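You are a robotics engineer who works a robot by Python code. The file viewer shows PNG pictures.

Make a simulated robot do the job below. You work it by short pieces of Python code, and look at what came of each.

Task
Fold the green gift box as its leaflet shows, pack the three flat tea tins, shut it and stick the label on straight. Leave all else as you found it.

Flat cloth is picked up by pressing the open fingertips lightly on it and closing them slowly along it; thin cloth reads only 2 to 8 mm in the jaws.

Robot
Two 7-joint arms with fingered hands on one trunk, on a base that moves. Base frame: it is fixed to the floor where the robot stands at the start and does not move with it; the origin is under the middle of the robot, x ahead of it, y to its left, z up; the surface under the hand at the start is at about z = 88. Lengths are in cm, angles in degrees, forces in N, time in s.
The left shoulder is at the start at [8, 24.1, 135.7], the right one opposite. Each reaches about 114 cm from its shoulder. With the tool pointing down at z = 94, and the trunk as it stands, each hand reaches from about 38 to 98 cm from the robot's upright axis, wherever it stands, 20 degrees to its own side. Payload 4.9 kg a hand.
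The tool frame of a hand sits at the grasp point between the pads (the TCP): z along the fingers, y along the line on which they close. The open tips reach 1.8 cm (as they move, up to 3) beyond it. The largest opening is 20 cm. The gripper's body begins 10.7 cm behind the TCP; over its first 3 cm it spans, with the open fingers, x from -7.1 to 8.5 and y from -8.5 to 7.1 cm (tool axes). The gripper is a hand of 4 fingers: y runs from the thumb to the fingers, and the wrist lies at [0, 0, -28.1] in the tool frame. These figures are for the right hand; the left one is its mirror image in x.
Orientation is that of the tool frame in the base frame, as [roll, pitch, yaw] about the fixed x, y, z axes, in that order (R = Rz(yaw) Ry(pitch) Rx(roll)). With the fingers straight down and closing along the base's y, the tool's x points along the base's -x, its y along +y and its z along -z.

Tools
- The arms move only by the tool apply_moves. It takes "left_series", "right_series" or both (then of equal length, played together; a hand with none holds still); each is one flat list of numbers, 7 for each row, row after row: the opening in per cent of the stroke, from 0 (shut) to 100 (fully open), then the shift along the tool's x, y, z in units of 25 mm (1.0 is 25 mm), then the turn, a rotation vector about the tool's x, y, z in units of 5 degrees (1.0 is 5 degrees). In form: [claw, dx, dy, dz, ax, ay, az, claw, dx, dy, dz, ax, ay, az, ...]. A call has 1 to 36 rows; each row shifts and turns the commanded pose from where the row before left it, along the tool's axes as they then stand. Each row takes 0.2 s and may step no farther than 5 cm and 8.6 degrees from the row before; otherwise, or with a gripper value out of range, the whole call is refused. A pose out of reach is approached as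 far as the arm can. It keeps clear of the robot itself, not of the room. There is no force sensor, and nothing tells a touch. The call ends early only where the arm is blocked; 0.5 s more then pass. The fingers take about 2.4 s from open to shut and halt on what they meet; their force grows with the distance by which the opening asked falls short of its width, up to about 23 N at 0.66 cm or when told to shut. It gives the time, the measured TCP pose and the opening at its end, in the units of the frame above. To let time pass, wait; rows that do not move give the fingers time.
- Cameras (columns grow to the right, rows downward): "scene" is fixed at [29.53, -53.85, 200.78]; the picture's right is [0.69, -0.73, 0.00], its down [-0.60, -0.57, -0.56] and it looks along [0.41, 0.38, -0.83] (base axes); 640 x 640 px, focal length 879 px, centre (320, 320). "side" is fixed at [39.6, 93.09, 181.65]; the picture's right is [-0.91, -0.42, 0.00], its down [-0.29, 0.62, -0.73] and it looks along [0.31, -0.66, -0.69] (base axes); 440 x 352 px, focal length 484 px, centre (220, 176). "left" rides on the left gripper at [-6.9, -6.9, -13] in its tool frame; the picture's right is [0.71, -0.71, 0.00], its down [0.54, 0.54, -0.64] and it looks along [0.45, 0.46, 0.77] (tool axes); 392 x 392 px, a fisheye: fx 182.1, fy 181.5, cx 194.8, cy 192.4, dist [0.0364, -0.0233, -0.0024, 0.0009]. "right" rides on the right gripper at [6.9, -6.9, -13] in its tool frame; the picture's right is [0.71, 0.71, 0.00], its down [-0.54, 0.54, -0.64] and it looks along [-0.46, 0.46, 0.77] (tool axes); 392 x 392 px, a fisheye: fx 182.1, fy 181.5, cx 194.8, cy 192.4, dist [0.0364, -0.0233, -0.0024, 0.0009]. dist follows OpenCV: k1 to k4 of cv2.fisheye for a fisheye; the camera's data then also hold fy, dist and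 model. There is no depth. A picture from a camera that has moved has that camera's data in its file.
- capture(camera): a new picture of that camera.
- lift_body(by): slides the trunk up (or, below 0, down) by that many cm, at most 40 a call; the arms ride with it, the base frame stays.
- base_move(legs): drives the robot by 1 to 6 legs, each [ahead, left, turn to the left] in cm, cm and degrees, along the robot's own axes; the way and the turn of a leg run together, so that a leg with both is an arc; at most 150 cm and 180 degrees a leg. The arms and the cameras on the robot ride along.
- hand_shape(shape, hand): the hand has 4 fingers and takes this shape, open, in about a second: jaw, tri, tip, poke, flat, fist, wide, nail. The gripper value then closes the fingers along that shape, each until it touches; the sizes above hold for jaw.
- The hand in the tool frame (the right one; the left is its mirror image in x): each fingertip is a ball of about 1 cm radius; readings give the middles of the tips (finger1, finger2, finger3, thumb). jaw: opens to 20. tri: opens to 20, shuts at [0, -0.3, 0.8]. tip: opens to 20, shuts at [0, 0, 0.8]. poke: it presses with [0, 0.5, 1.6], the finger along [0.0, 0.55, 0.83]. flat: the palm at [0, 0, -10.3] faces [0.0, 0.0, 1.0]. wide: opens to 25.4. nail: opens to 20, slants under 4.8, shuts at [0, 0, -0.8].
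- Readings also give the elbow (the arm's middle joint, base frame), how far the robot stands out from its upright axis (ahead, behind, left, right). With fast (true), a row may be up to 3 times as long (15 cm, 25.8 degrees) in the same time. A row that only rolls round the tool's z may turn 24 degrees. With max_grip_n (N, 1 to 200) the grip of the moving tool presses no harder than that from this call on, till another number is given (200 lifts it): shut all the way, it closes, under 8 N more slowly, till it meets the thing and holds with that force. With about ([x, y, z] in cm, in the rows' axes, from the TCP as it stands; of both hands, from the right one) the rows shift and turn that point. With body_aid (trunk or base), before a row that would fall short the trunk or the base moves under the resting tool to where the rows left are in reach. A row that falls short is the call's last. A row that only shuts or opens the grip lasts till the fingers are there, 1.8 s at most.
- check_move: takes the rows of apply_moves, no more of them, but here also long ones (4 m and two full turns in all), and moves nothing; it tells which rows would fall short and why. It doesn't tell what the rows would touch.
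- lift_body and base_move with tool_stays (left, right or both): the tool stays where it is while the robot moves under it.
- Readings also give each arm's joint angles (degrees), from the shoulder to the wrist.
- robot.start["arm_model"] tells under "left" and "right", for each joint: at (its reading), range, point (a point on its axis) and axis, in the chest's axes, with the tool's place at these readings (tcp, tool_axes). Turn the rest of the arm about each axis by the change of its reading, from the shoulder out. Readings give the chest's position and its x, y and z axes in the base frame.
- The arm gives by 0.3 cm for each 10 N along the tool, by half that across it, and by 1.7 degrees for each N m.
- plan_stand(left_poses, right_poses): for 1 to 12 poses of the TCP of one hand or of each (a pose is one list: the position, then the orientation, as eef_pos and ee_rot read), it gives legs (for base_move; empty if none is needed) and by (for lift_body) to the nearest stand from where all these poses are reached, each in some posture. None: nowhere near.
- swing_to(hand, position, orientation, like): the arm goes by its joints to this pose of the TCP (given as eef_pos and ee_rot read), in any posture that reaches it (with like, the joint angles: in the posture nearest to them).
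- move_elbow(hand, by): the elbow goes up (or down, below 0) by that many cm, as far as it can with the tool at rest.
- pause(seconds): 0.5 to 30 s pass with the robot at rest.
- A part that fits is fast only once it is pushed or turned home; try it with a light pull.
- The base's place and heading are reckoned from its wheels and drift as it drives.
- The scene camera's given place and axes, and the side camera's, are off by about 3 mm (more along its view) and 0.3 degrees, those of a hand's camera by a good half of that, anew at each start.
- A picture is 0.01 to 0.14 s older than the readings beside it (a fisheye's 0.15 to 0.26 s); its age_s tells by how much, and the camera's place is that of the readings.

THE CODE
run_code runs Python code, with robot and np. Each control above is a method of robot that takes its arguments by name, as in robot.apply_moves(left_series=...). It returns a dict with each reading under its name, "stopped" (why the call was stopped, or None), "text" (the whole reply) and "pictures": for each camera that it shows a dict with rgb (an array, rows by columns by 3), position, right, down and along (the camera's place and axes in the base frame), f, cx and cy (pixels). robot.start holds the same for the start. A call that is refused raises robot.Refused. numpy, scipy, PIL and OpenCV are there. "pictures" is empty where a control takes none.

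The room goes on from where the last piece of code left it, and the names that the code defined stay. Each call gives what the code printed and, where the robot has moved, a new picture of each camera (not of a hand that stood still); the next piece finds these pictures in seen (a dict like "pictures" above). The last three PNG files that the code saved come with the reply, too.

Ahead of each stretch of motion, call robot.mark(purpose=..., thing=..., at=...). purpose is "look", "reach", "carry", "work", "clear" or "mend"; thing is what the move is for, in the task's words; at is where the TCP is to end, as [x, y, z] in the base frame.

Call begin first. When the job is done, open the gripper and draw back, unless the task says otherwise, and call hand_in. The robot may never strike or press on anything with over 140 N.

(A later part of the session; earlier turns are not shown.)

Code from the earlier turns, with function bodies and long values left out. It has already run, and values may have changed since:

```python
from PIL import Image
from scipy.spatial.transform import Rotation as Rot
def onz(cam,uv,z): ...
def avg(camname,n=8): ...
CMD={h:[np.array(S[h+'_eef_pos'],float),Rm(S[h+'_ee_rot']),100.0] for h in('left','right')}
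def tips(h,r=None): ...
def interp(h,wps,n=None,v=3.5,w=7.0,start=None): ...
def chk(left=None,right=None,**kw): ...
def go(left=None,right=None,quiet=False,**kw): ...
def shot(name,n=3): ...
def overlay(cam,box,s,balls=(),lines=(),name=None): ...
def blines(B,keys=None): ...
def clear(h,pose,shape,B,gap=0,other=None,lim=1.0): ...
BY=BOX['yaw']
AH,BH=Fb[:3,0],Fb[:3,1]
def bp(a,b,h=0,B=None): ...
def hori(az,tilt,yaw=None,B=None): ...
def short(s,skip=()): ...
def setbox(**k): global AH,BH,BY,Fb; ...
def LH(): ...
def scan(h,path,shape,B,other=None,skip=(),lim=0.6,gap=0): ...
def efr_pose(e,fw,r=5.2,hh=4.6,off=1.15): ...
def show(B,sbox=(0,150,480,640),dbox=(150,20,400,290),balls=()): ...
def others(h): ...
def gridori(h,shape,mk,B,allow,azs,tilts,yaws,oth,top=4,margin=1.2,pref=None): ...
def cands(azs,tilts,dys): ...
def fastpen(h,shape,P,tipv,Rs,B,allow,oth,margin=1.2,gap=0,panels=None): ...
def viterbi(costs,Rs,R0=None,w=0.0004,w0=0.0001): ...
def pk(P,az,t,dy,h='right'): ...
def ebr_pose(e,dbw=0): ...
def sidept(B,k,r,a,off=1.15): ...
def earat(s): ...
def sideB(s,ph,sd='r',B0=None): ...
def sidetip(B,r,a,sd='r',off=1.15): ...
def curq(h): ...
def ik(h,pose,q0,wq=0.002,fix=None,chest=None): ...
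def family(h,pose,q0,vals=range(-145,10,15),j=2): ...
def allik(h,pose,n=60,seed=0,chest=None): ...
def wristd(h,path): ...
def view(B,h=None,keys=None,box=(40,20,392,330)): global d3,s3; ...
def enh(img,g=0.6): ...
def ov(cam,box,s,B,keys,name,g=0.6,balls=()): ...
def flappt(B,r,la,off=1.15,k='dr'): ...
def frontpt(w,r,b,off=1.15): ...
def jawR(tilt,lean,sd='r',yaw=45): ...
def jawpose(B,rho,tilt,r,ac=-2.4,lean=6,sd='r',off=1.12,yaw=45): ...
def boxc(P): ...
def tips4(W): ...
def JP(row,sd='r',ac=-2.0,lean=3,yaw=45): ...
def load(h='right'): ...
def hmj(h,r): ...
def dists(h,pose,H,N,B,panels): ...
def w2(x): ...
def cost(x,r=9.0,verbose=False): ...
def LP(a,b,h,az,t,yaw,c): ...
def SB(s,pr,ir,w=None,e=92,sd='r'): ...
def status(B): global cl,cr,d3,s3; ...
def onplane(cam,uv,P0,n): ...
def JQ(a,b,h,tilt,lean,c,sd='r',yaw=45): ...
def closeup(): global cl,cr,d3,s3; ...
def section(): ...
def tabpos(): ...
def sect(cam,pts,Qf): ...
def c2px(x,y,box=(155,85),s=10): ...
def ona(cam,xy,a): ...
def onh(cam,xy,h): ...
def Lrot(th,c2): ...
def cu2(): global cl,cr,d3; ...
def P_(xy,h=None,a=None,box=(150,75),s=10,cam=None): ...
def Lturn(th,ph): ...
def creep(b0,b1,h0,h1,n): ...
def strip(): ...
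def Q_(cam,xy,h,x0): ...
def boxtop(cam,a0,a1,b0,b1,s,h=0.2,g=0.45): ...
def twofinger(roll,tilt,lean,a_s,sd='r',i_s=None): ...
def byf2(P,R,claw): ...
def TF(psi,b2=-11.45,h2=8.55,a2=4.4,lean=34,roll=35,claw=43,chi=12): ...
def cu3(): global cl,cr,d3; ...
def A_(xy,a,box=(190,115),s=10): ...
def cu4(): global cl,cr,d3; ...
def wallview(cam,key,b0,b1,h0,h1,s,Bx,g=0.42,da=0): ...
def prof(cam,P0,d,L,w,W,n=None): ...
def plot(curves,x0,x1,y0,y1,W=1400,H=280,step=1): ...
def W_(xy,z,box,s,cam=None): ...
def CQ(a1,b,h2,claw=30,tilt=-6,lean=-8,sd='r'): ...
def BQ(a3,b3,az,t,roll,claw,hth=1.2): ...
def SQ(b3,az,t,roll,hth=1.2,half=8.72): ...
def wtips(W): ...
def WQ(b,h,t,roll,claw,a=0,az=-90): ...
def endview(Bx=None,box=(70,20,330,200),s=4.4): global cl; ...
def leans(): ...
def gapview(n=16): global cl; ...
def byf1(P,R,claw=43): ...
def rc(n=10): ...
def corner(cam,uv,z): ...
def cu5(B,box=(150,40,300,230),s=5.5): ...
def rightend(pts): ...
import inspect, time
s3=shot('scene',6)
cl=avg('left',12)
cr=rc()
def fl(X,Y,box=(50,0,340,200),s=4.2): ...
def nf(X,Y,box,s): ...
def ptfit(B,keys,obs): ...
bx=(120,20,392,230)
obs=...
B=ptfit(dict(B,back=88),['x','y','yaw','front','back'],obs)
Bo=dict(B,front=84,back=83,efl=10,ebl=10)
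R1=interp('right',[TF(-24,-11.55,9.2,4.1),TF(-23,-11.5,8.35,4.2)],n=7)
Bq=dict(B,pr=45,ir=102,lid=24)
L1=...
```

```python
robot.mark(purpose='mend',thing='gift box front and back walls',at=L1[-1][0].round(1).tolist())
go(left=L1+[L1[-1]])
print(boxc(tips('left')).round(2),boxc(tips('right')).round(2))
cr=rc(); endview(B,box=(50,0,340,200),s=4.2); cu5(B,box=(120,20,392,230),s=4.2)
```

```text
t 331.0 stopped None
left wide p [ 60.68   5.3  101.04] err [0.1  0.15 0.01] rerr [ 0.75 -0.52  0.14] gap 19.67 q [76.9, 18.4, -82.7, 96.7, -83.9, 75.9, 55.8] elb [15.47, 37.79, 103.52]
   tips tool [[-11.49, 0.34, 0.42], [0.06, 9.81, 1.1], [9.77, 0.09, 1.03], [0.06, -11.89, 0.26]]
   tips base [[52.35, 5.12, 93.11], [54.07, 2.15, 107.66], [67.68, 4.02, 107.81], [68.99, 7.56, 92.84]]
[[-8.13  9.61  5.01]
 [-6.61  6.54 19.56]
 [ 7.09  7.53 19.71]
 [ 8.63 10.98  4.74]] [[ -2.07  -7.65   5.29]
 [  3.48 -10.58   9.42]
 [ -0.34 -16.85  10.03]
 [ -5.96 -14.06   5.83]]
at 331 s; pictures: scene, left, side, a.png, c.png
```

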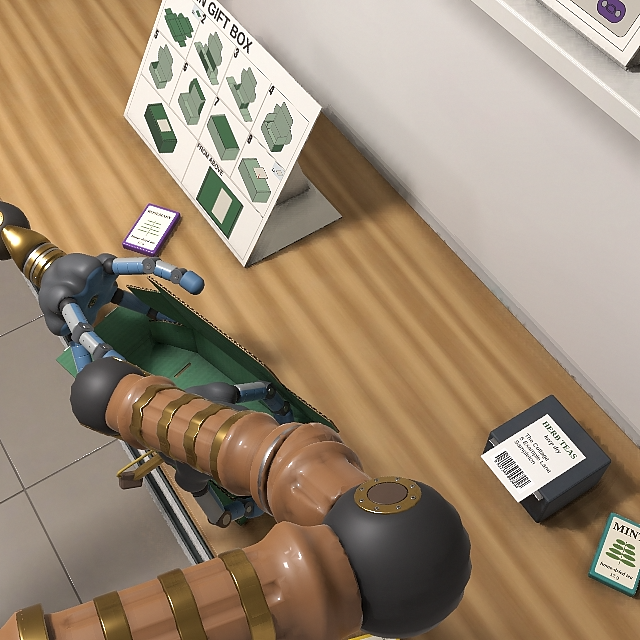

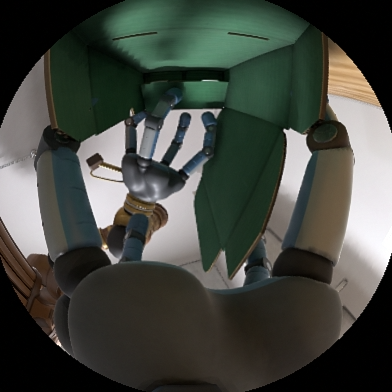

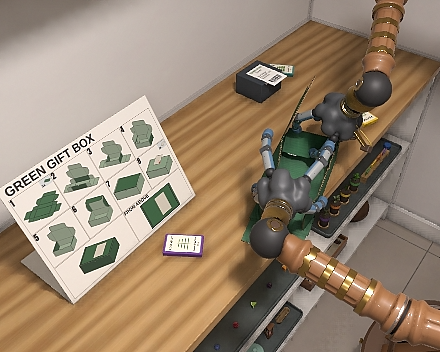

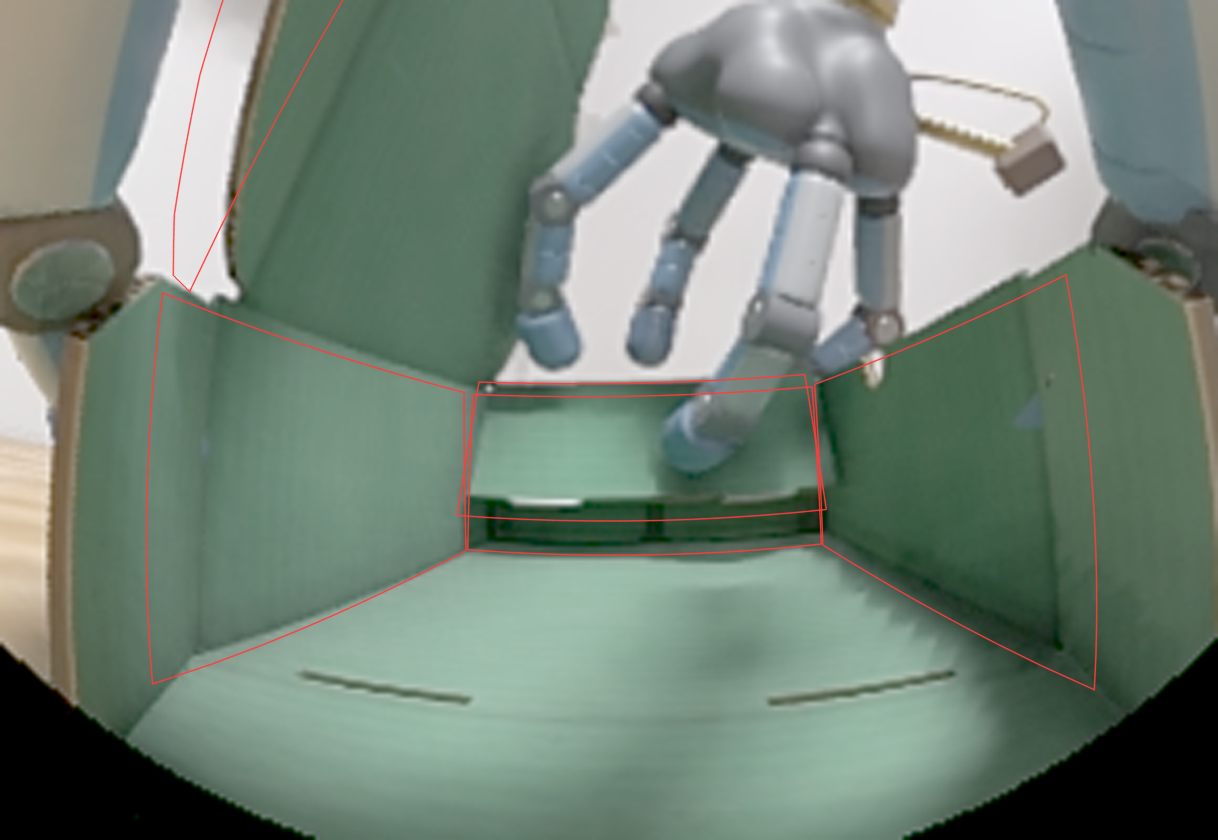

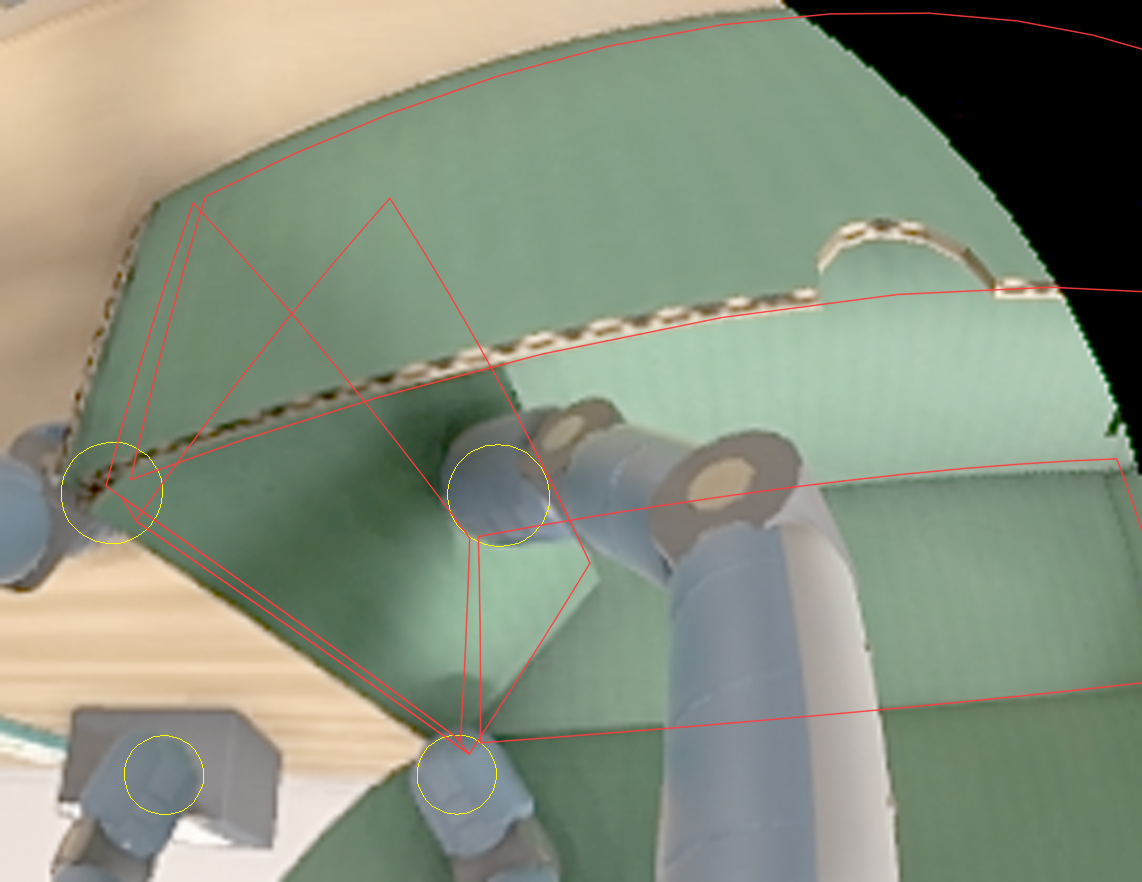

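```python
obs=[(cl,'back',[7.33,11.55,0],fl(218,297)),(cl,'back',[0,11.55,0],fl(198,662)),(cl,'front',[7.35,-11.55,0],fl(1026,272)),(cl,'front',[0,-11.55,0],fl(1062,657)),
(cl,'back',[0,-11.55,0],fl(468,546)),(cl,'front',[0,11.55,0],fl(823,538)),
(cr,'front',[0,11.55,0],nf(162,202,bx,4.2)),(cr,'front',[7.35,11.55,0],nf(88,492,bx,4.2))]
B=ptfit(dict(B,back=91),['x','y','yaw','front','back'],obs)
setbox(x=B['x'],y=B['y'],yaw=B['yaw'])
print(boxc(tips('left')).round(2),boxc(tips('right')).round(2))
B.update(sr=89,pr=40,ir=102)
endview(B,box=(130,50,260,130),s=9); cu5(B,box=(120,20,392,230),s=4.2)
s3=shot('scene',6);overlay(s3,(30,250,350,550),3.4,lines=blines(B),name='b.png')
```

```text
{'x': 61.06, 'y': -5.03, 'yaw': 2.81, 'front': 91.86, 'back': 92.25} [[0.1, -2.9], [3.0, -2.3], [-0.1, -4.3], [-0.8, -5.5], [-2.6, -0.5], [-0.5, -1.0], [-0.2, 1.1], [-0.5, 0.6]]
[[-8.2  10.56  5.01]
 [-6.63  7.51 19.56]
 [ 7.06  8.72 19.71]
 [ 8.54 12.19  4.74]] [[ -1.87  -6.6    5.29]
 [  3.72  -9.45   9.42]
 [  0.01 -15.77  10.03]
 [ -5.66 -13.08   5.83]]
at 331 s; pictures: a.png, c.png, b.png
```

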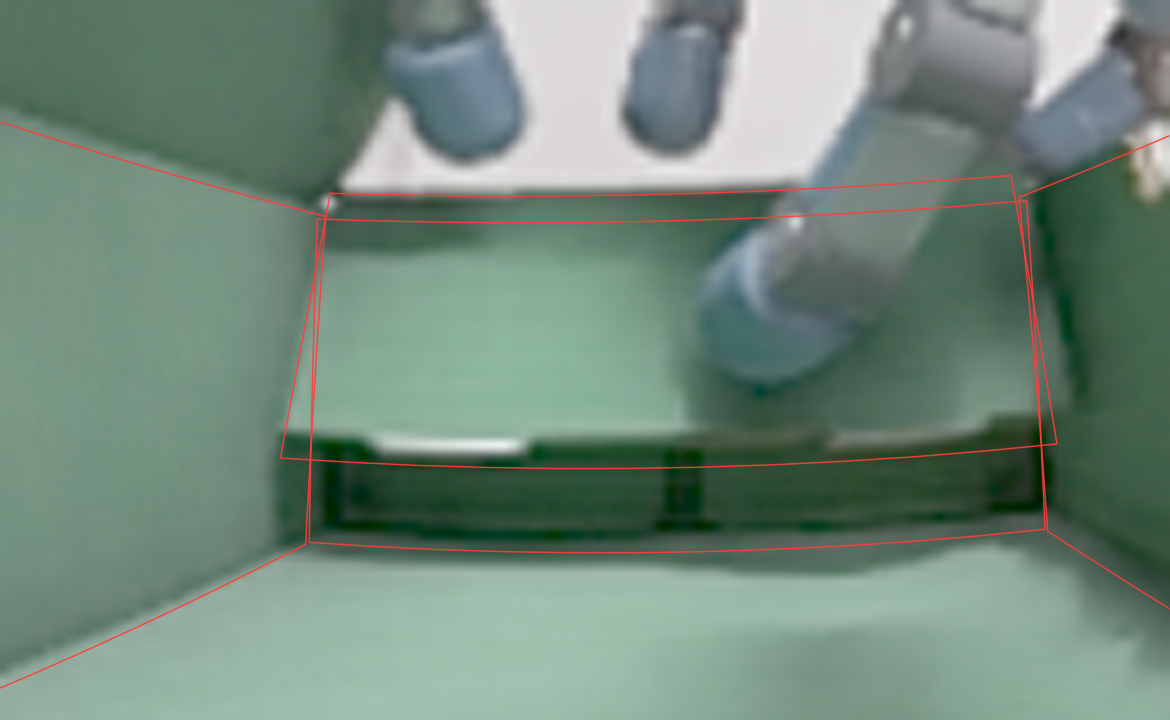

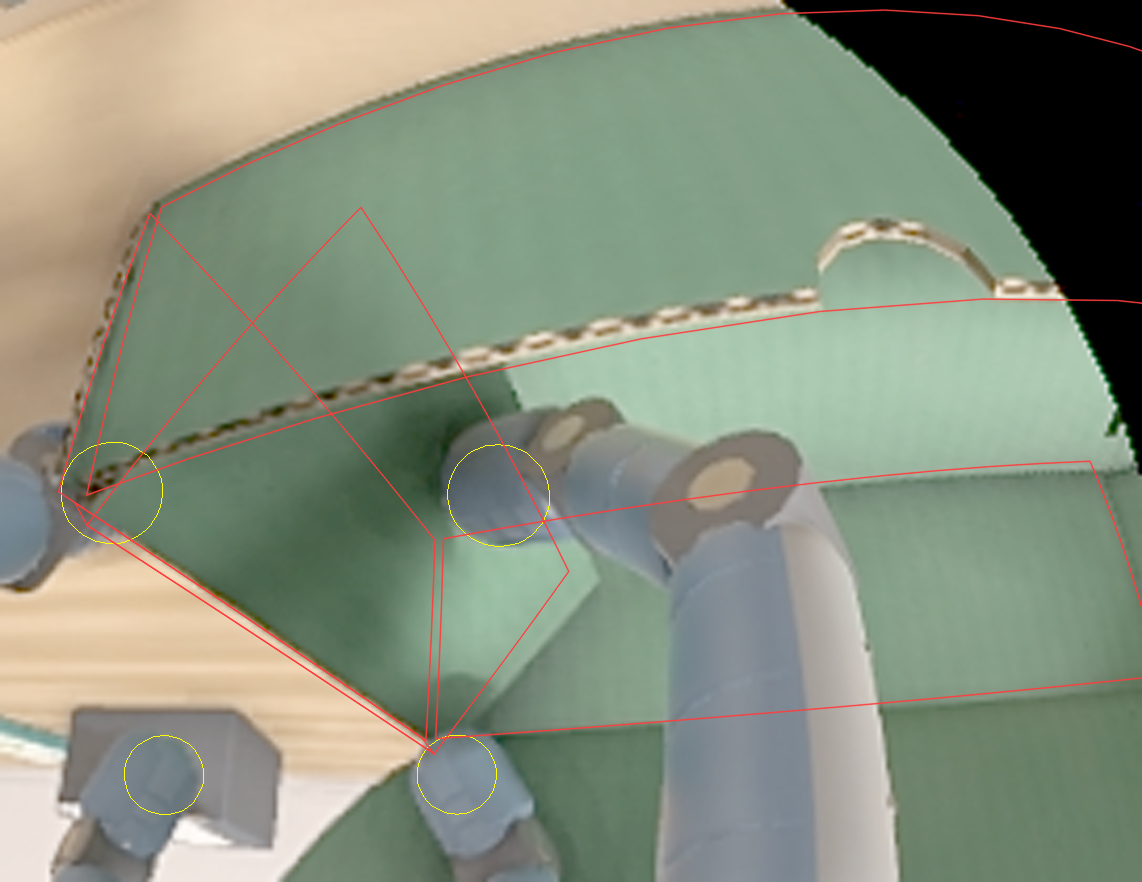

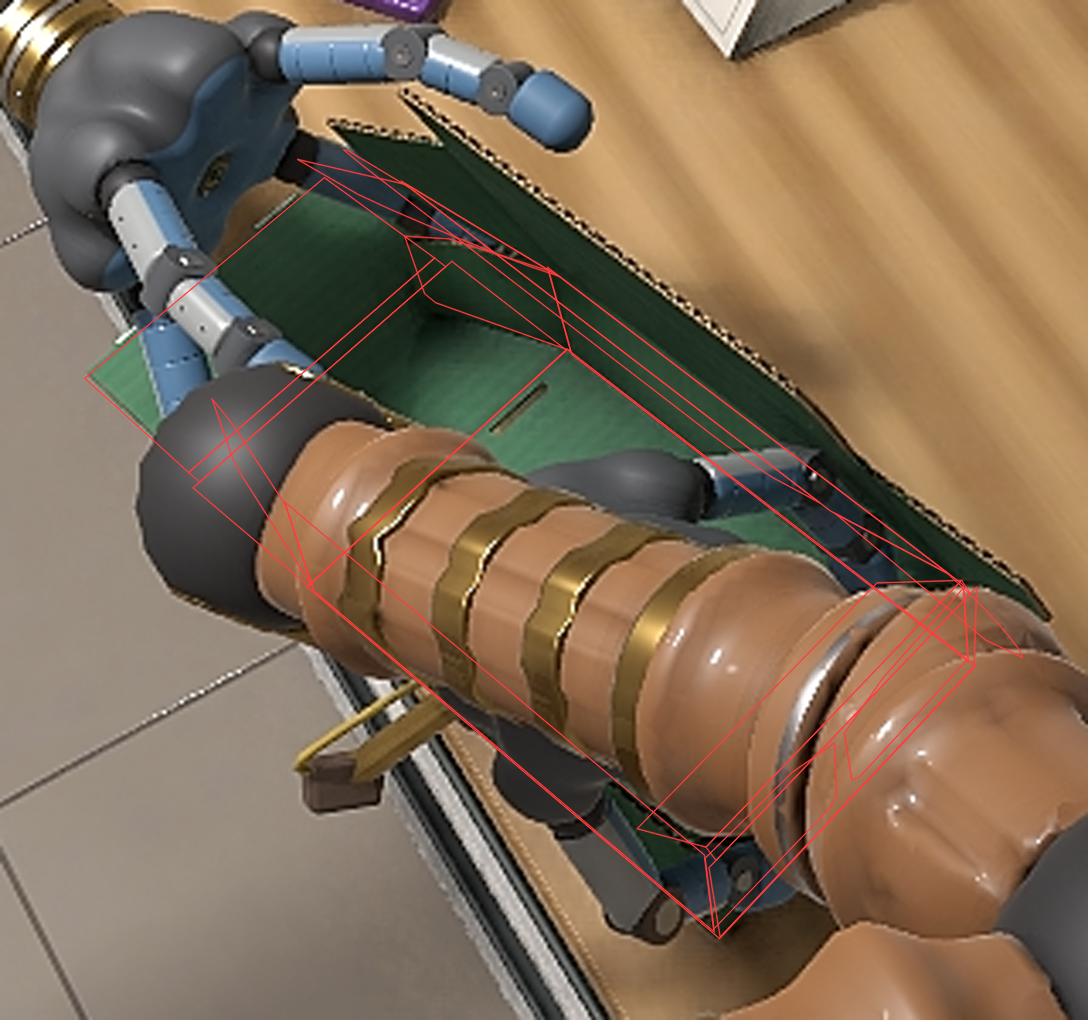

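```python
print(boxc(cr['position']))
im=overlay(dict(cr,rgb=enh(cr['rgb'],.5)),(125,115,255,215),9,name='c.png')
for X,Y in((125,530),(280,630),(415,738)):
    print([boxc(onz(cr,nf(X,Y,bx,4.2),88.1+h)).round(2).tolist() for h in(7.7,7.95)])
print(boxc(onz(cr,nf(155,205,bx,4.2),88.1)).round(2))
```

```text
[-14.05  -2.94  13.74]
[[-6.71, -11.27, 7.7], [-7.01, -10.93, 7.95]]
[[-2.26, -11.11, 7.7], [-2.75, -10.77, 7.95]]
[[5.97, -11.62, 7.7], [5.14, -11.26, 7.95]]
[ -7.78 -11.63   0.  ]
at 331 s; pictures: c.png
```

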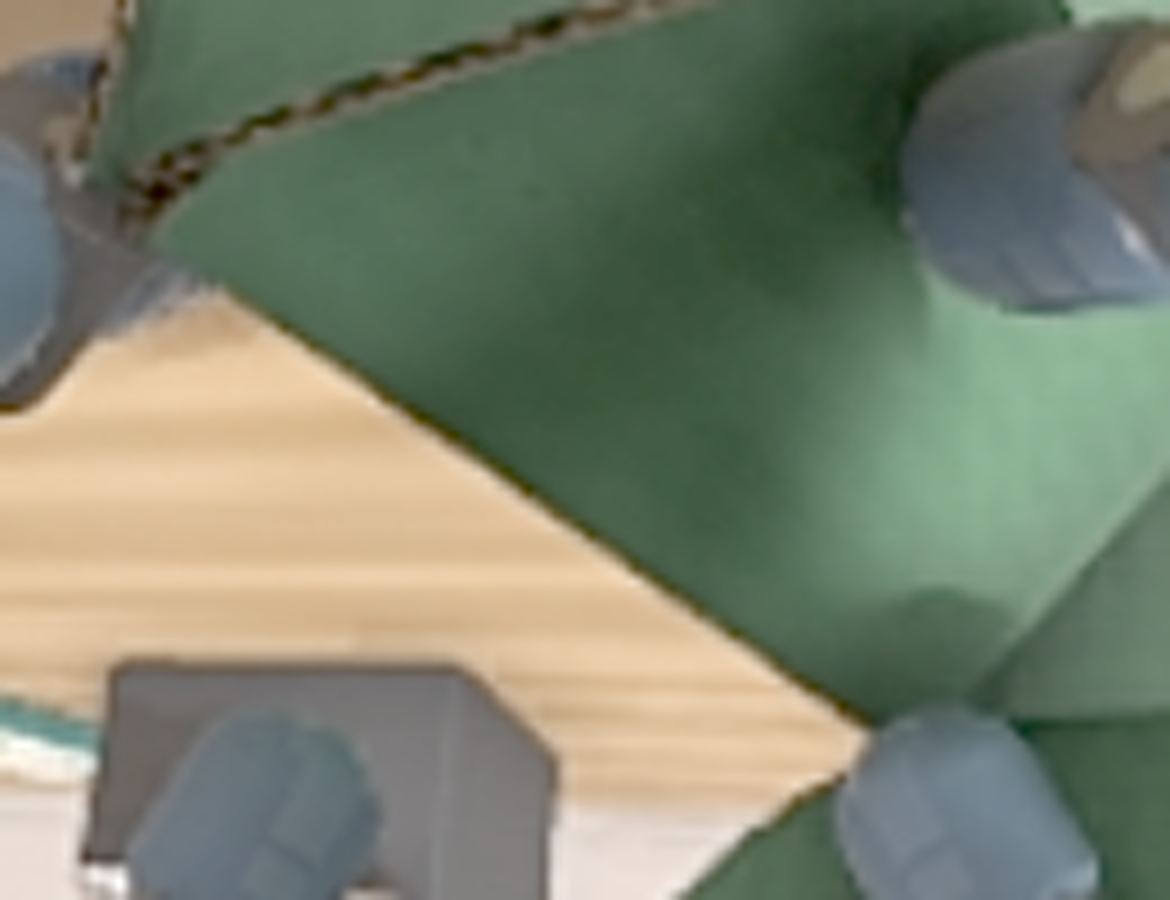

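```python
b9=(125,115,255,215)
for X,Y in((160,240),(225,288),(560,510),(865,730)):
    print([boxc(onz(cr,nf(X,Y,b9,9),88.1+h)).round(2).tolist() for h in(7.7,7.95)])
b8=(130,50,260,130)
for X,Y in((360,190),(600,190),(800,185)):
    uv=fl(X,Y,b8,9); print([boxc(onplane(cl,uv,bp(0,b,0),BH)).round(2).tolist() for b in(-11.3,)])
for X,Y in((290,432),(600,438),(1020,418),(450,452),(900,445)):
    uv=fl(X,Y,b8,9); print([boxc(onplane(cl,uv,bp(0,b,0),BH)).round(2).tolist() for b in(-7.0,-6.0)])
for X,Y in((330,533),(680,540),(1030,516)):
    uv=fl(X,Y,b8,9); print(boxc(onplane(cl,uv,bp(0,-11.45,0),BH)).round(2).tolist())
print(boxc(cl['position']))
```

```text
[[-7.38, -11.29, 7.7], [-7.66, -10.94, 7.95]]
[[-6.62, -11.33, 7.7], [-6.93, -10.99, 7.95]]
[[-1.93, -11.26, 7.7], [-2.43, -10.92, 7.95]]
[[6.22, -11.41, 7.7], [5.38, -11.06, 7.95]]
Traceback (most recent call last):
  File "code193", line 6, in <module>
    uv=fl(X,Y,b8,9); print([boxc(onplane(cl,uv,bp(0,b,0),BH)).round(2).tolist() for b in(-11.3,)])
                                               ~~^^^^^^^
  File "code55", line 4, in bp
    def bp(a,b,h=0,B=None): return ap(frames(B or BOX)['base'],[a,b,h-0.1])
                                      ~~~~~~^^^^^^^^^^
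  File "code23", line 8, in hinge
    def hinge(p,yaw,ang): return T(Rax(Z,yaw)@Rax(Y,-ang),p)   # child x runs away from the crease, child z is the inside normal
                                              ~~~^^^^^^^^
  File "code6", line 7, in Rax
    def Rax(a,d): a=np.array(a,float); return Rot.from_rotvec(a/np.linalg.norm(a)*np.radians(d)).as_matrix()
                                              ~~~~~~~~~~~~~~~^^^^^^^^^^^^^^^^^^^^^^^^^^^^^^^^^^^
ValueError: Expected `rot_vec` to have shape (3,) or (N, 3), got ()
at 331 s; pictures: none, as the robot has not moved
```

```python
X,Y,Z=np.eye(3)
b8=(130,50,260,130)
for px in((360,190),(600,190),(800,185)):
    uv=fl(*px,b8,9); print([boxc(onplane(cl,uv,bp(0,b,0),BH)).round(2).tolist() for b in(-11.3,)])
for px in((290,432),(600,438),(1020,418),(450,452),(900,445)):
    uv=fl(*px,b8,9); print([boxc(onplane(cl,uv,bp(0,b,0),BH)).round(2).tolist() for b in(-7.0,-6.0)])
for px in((330,533),(680,540),(1030,516)):
    uv=fl(*px,b8,9); print(boxc(onplane(cl,uv,bp(0,-11.45,0),BH)).round(2).tolist())
print(boxc(cl['position']))
print(boxc(bp(0,0,0)))
```

```text
[[6.6, -11.3, 7.92]]
[[1.44, -11.3, 7.95]]
[[-2.77, -11.3, 7.92]]
[[6.91, -7.0, 2.87], [6.66, -6.0, 2.96]]
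[[1.18, -7.0, 2.94], [1.11, -6.0, 3.02]]
[[-6.42, -7.0, 2.92], [-6.25, -6.0, 3.0]]
[[3.91, -7.0, 2.63], [3.75, -6.0, 2.72]]
[[-4.21, -7.0, 2.6], [-4.11, -6.0, 2.69]]
[7.14, -11.45, 0.32]
[-0.11, -11.45, 0.34]
[-7.3, -11.45, 0.4]
[-1.09 24.56  5.44]
[ 0.   0.  -0.1]
at 331 s; pictures: none, as the robot has not moved
```

```python
R1=interp('right',[TF(-19,-11.1,9.3,4.2),TF(-19,-11.4,8.9,4.3),TF(-18,-11.4,8.35,4.3)],n=7)
robot.mark(purpose='mend',thing='right inner side panel',at=R1[-1][0].round(1).tolist())
go(right=R1)
def lk(Bx=None):
    global cr,cl
    cr=rc(); cl=avg('left',10); Bx=Bx or B
    print('L',boxc(tips('left')).round(2).tolist()); print('R',boxc(tips('right')).round(2).tolist(),'cmd',boxc(tips4(CMD['right'])).round(2).tolist()[:2])
    im=overlay(dict(cl,rgb=enh(cl['rgb'],.45)),(130,50,260,130),9,lines=blines(Bx,['ir','sr'])); Image.fromarray(im[::-1,::-1]).save('a.png')
    overlay(dict(cr,rgb=enh(cr['rgb'],.42)),(120,40,330,230),5.2,balls=tips('right'),lines=blines(Bx,['sr','pr','ir','front']),name='c.png')
B.update(sr=89,pr=55,ir=100); lk()
```

```text
t 332.8 stopped None
right jaw p [ 60.67 -17.62  95.66] err [-0.21  0.1   0.38] rerr [ 0.08 -0.59 -0.01] gap 8.58 q [31.6, 84.8, -125.6, 119.7, 40.8, -87.4, 86.4] elb [47.32, -44.81, 139.5]
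   tips tool [[5.15, 0.0, 0.79], [-0.13, 5.31, 0.81], [-5.21, 0.05, 0.83], [0.04, -5.21, 0.82]]
   tips base [[60.17, -13.35, 92.72], [65.71, -16.2, 96.88], [61.96, -22.46, 97.31], [56.47, -19.62, 93.17]]
L [[-8.55, 10.55, 4.56], [-7.94, 7.61, 20.84], [8.26, 9.06, 20.9], [8.5, 11.83, 4.35]]
R [[-1.29, -8.27, 4.62], [4.09, -11.39, 8.78], [0.04, -17.46, 9.21], [-5.3, -14.35, 5.07]] cmd [[-1.12, -8.27, 4.12], [4.3, -11.4, 8.25]]
at 333 s; pictures: scene, right, left, side, a.png, c.png
```

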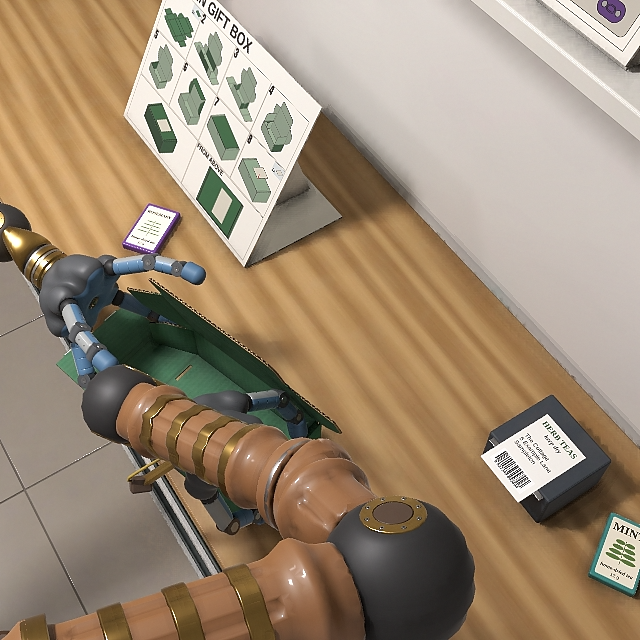

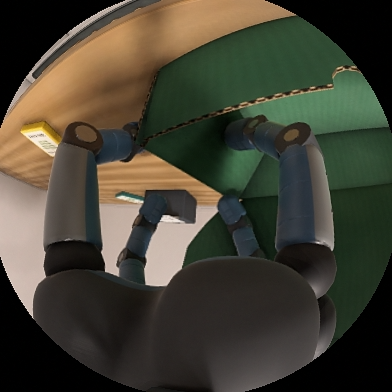

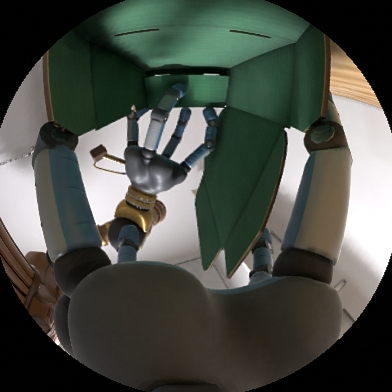

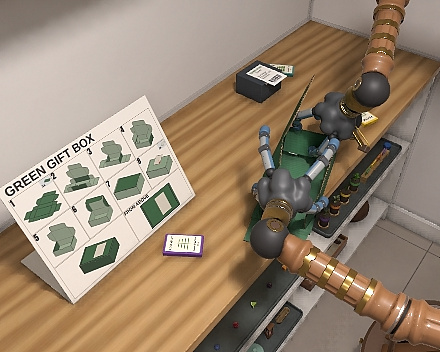

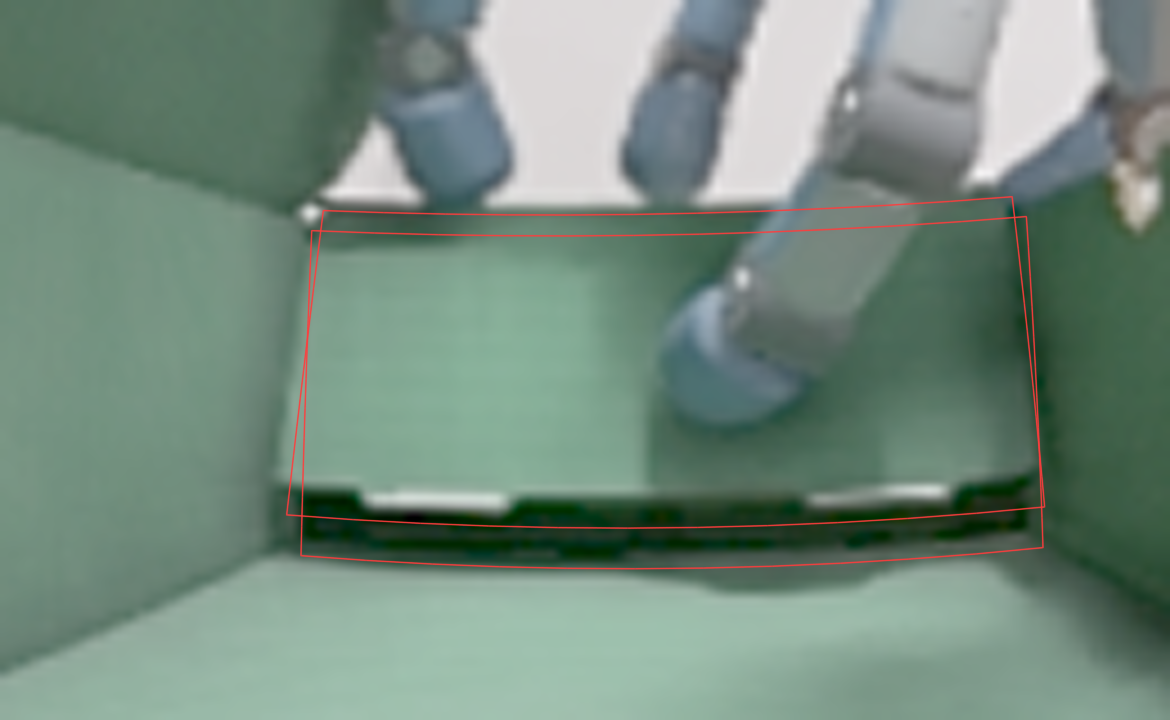

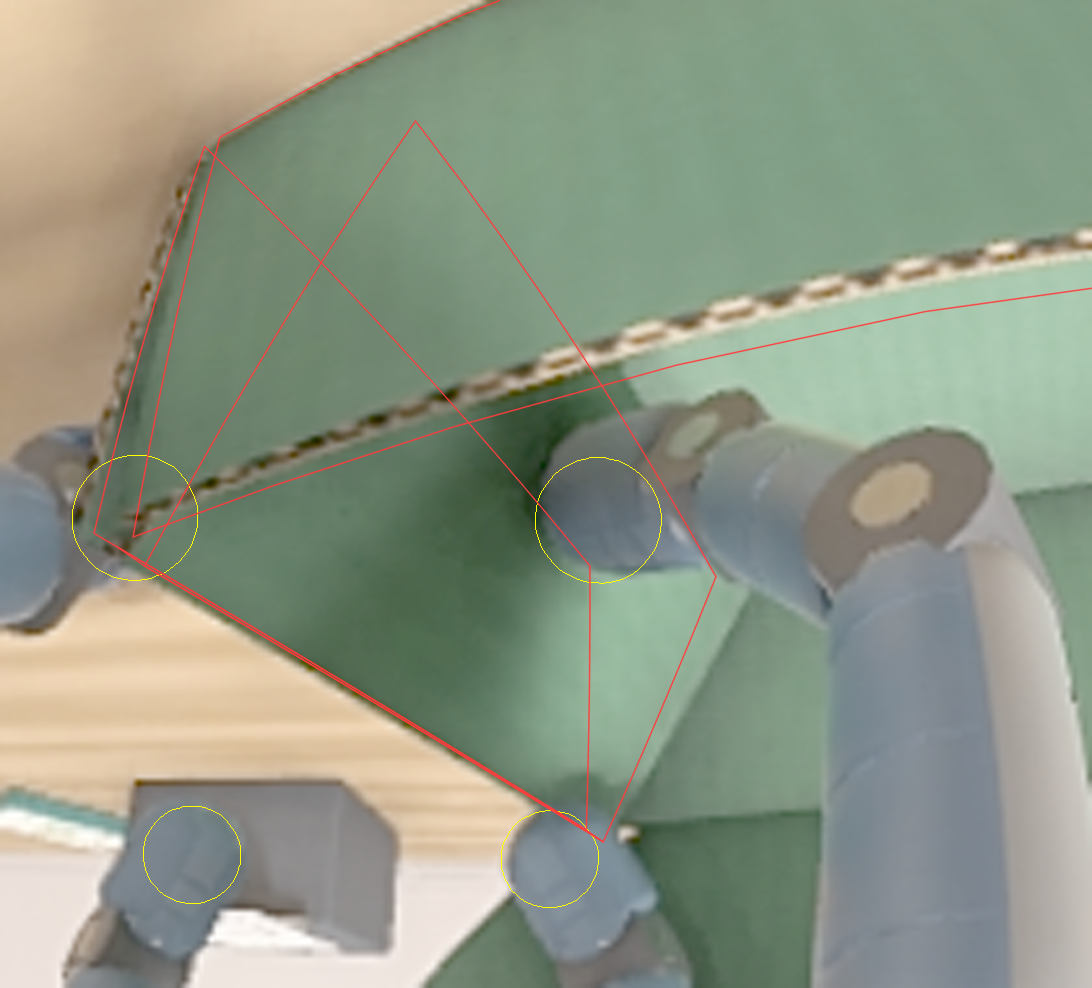

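```python
R2=interp('right',[TF(-10,-11.38,8.3,4.3),TF(-1.5,-11.3,8.2,4.35)],n=9)
go(right=R2)
B.update(sr=89,pr=66,ir=108,front=90,back=91); lk()
```

```text
t 334.9 stopped None
right jaw p [ 61.45 -18.86  95.51] err [-0.11  0.13  0.38] rerr [ 0.64 -0.44  0.03] gap 8.68 q [35.7, 89.3, -131.0, 123.7, 32.0, -75.9, 76.7] elb [46.2, -47.64, 142.83]
   tips tool [[5.32, -0.01, 0.83], [0.01, 5.33, 0.72], [-5.21, 0.05, 0.83], [0.04, -5.21, 0.82]]
   tips base [[59.7, -14.77, 92.49], [65.79, -15.93, 96.76], [64.07, -23.15, 97.12], [57.99, -21.96, 93.01]]
L [[-8.55, 10.52, 4.59], [-7.91, 7.6, 20.88], [8.29, 9.05, 20.9], [8.49, 11.81, 4.35]]
R [[-1.84, -9.66, 4.39], [4.19, -11.12, 8.66], [2.11, -18.24, 9.02], [-3.89, -16.76, 4.91]] cmd [[-1.73, -9.84, 3.97], [4.35, -11.3, 8.1]]
at 335 s; pictures: scene, right, side, a.png, c.png
```

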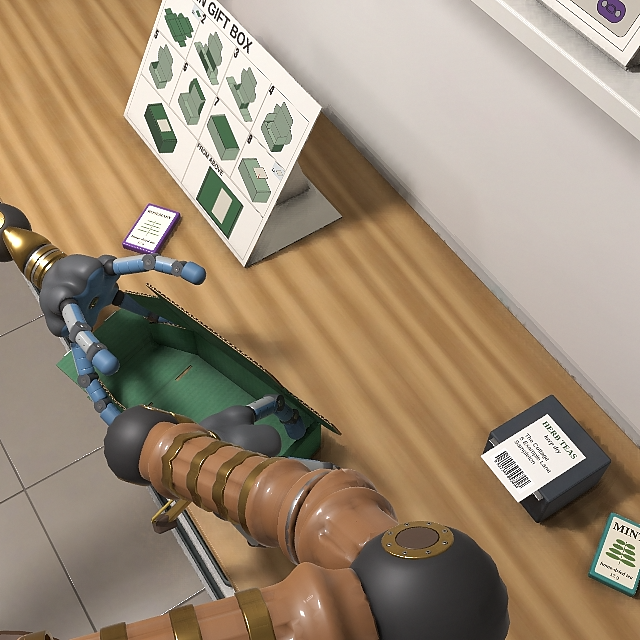

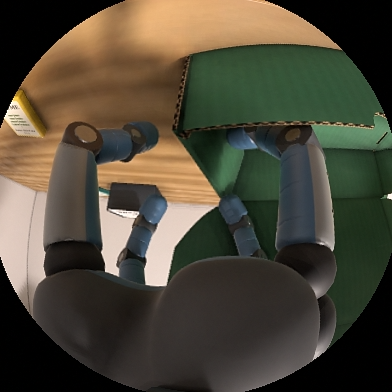

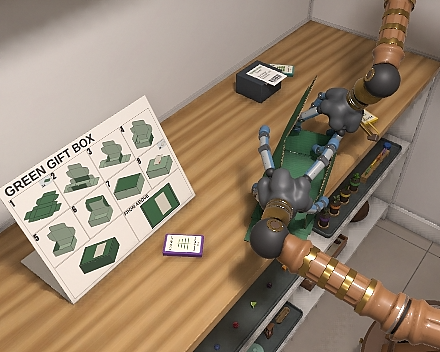

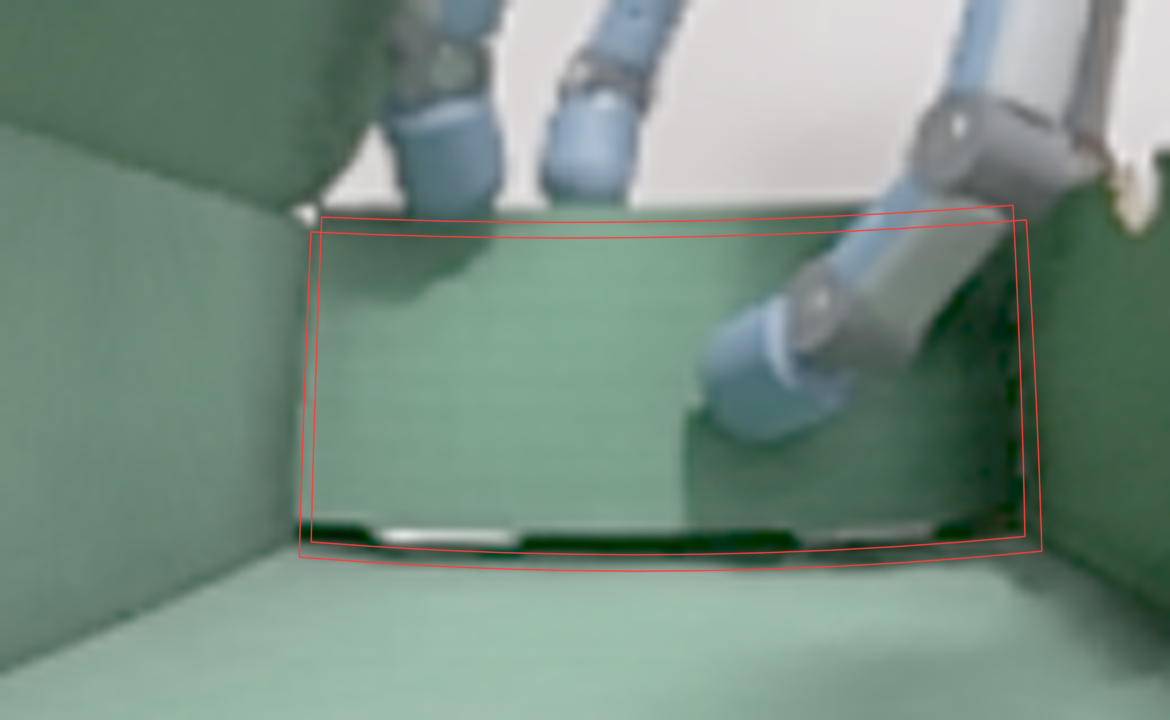

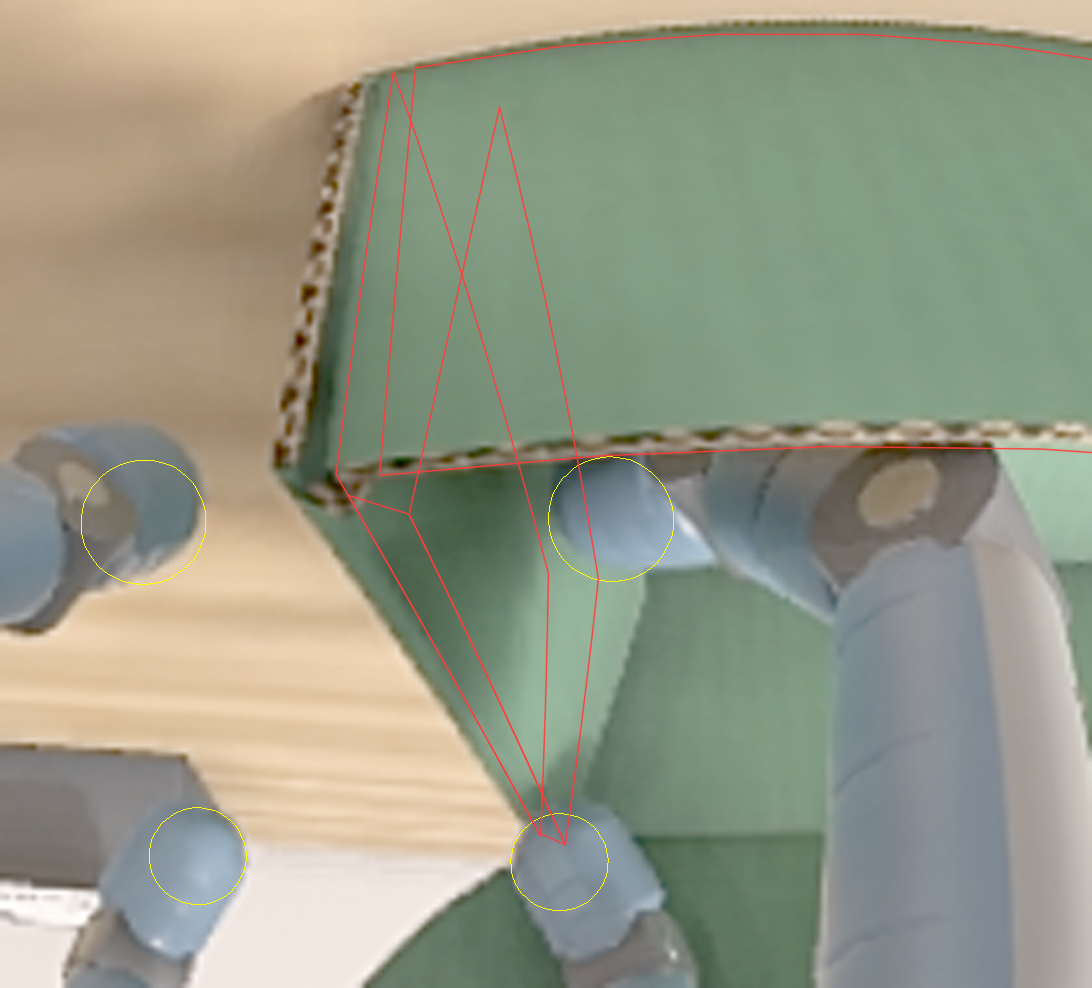

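```python
bc=(120,40,330,230)
print(boxc(cr['position']))
print('foot',boxc(onz(cr,nf(352,82,bc,5.2),88.1)).round(2))
for n,px in(('top',(287,465)),('spine',(305,492)),('apex',(345,508))):
    print(n,[boxc(onplane(cr,nf(*px,bc,5.2),bp(a,0,0),AH)).round(2).tolist() for a in((-7.68,) if n=='top' else (-7.3,))])
for px in((330,555),(420,680),(515,812)): print([boxc(onz(cr,nf(*px,bc,5.2),88.1+h)).round(2).tolist() for h in(7.35,7.7)])
overlay(dict(cr,rgb=enh(cr['rgb'],.5)),(160,110,270,230),9,balls=tips('right'),name='c.png')
```

```text
[-14.87  -9.04  12.57]
foot [ -7.64 -12.49   0.  ]
top [[-7.68, -12.53, 7.09]]
spine [[-7.3, -12.47, 7.18]]
apex [[-7.3, -12.01, 7.44]]
[[-6.28, -12.54, 7.35], [-6.85, -12.3, 7.7]]
[[-2.57, -12.45, 7.35], [-3.39, -12.22, 7.7]]
[[5.07, -12.23, 7.35], [3.73, -12.01, 7.7]]
at 335 s; pictures: c.png
```

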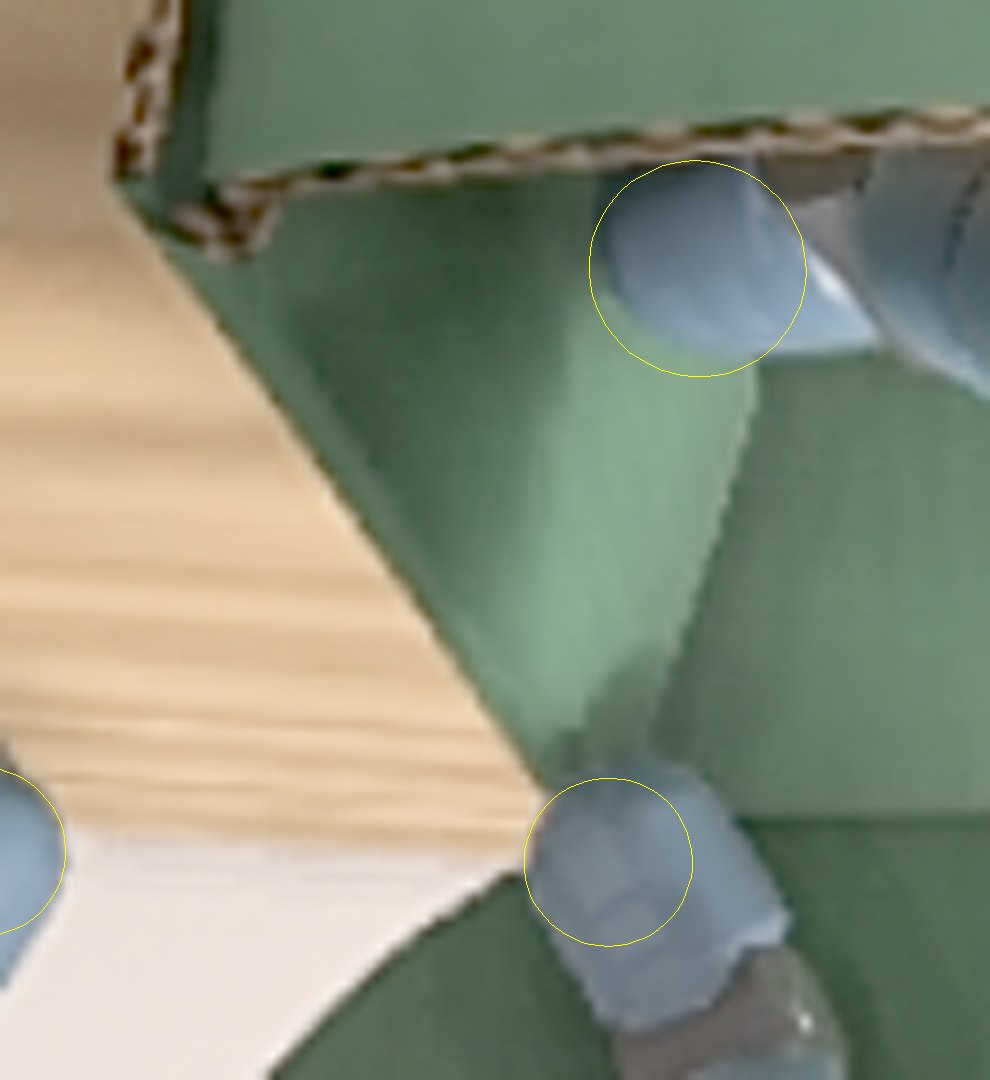

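```python
s3=shot('scene',12)
overlay(dict(s3,rgb=enh(s3['rgb'],.5)),(255,385,345,470),12,balls=tips('right'),lines=blines(B,['sr','pr','back']),name='b.png')
endview(B,box=(50,0,340,200),s=4.2)
```

```text
at 335 s; pictures: b.png, a.png
```

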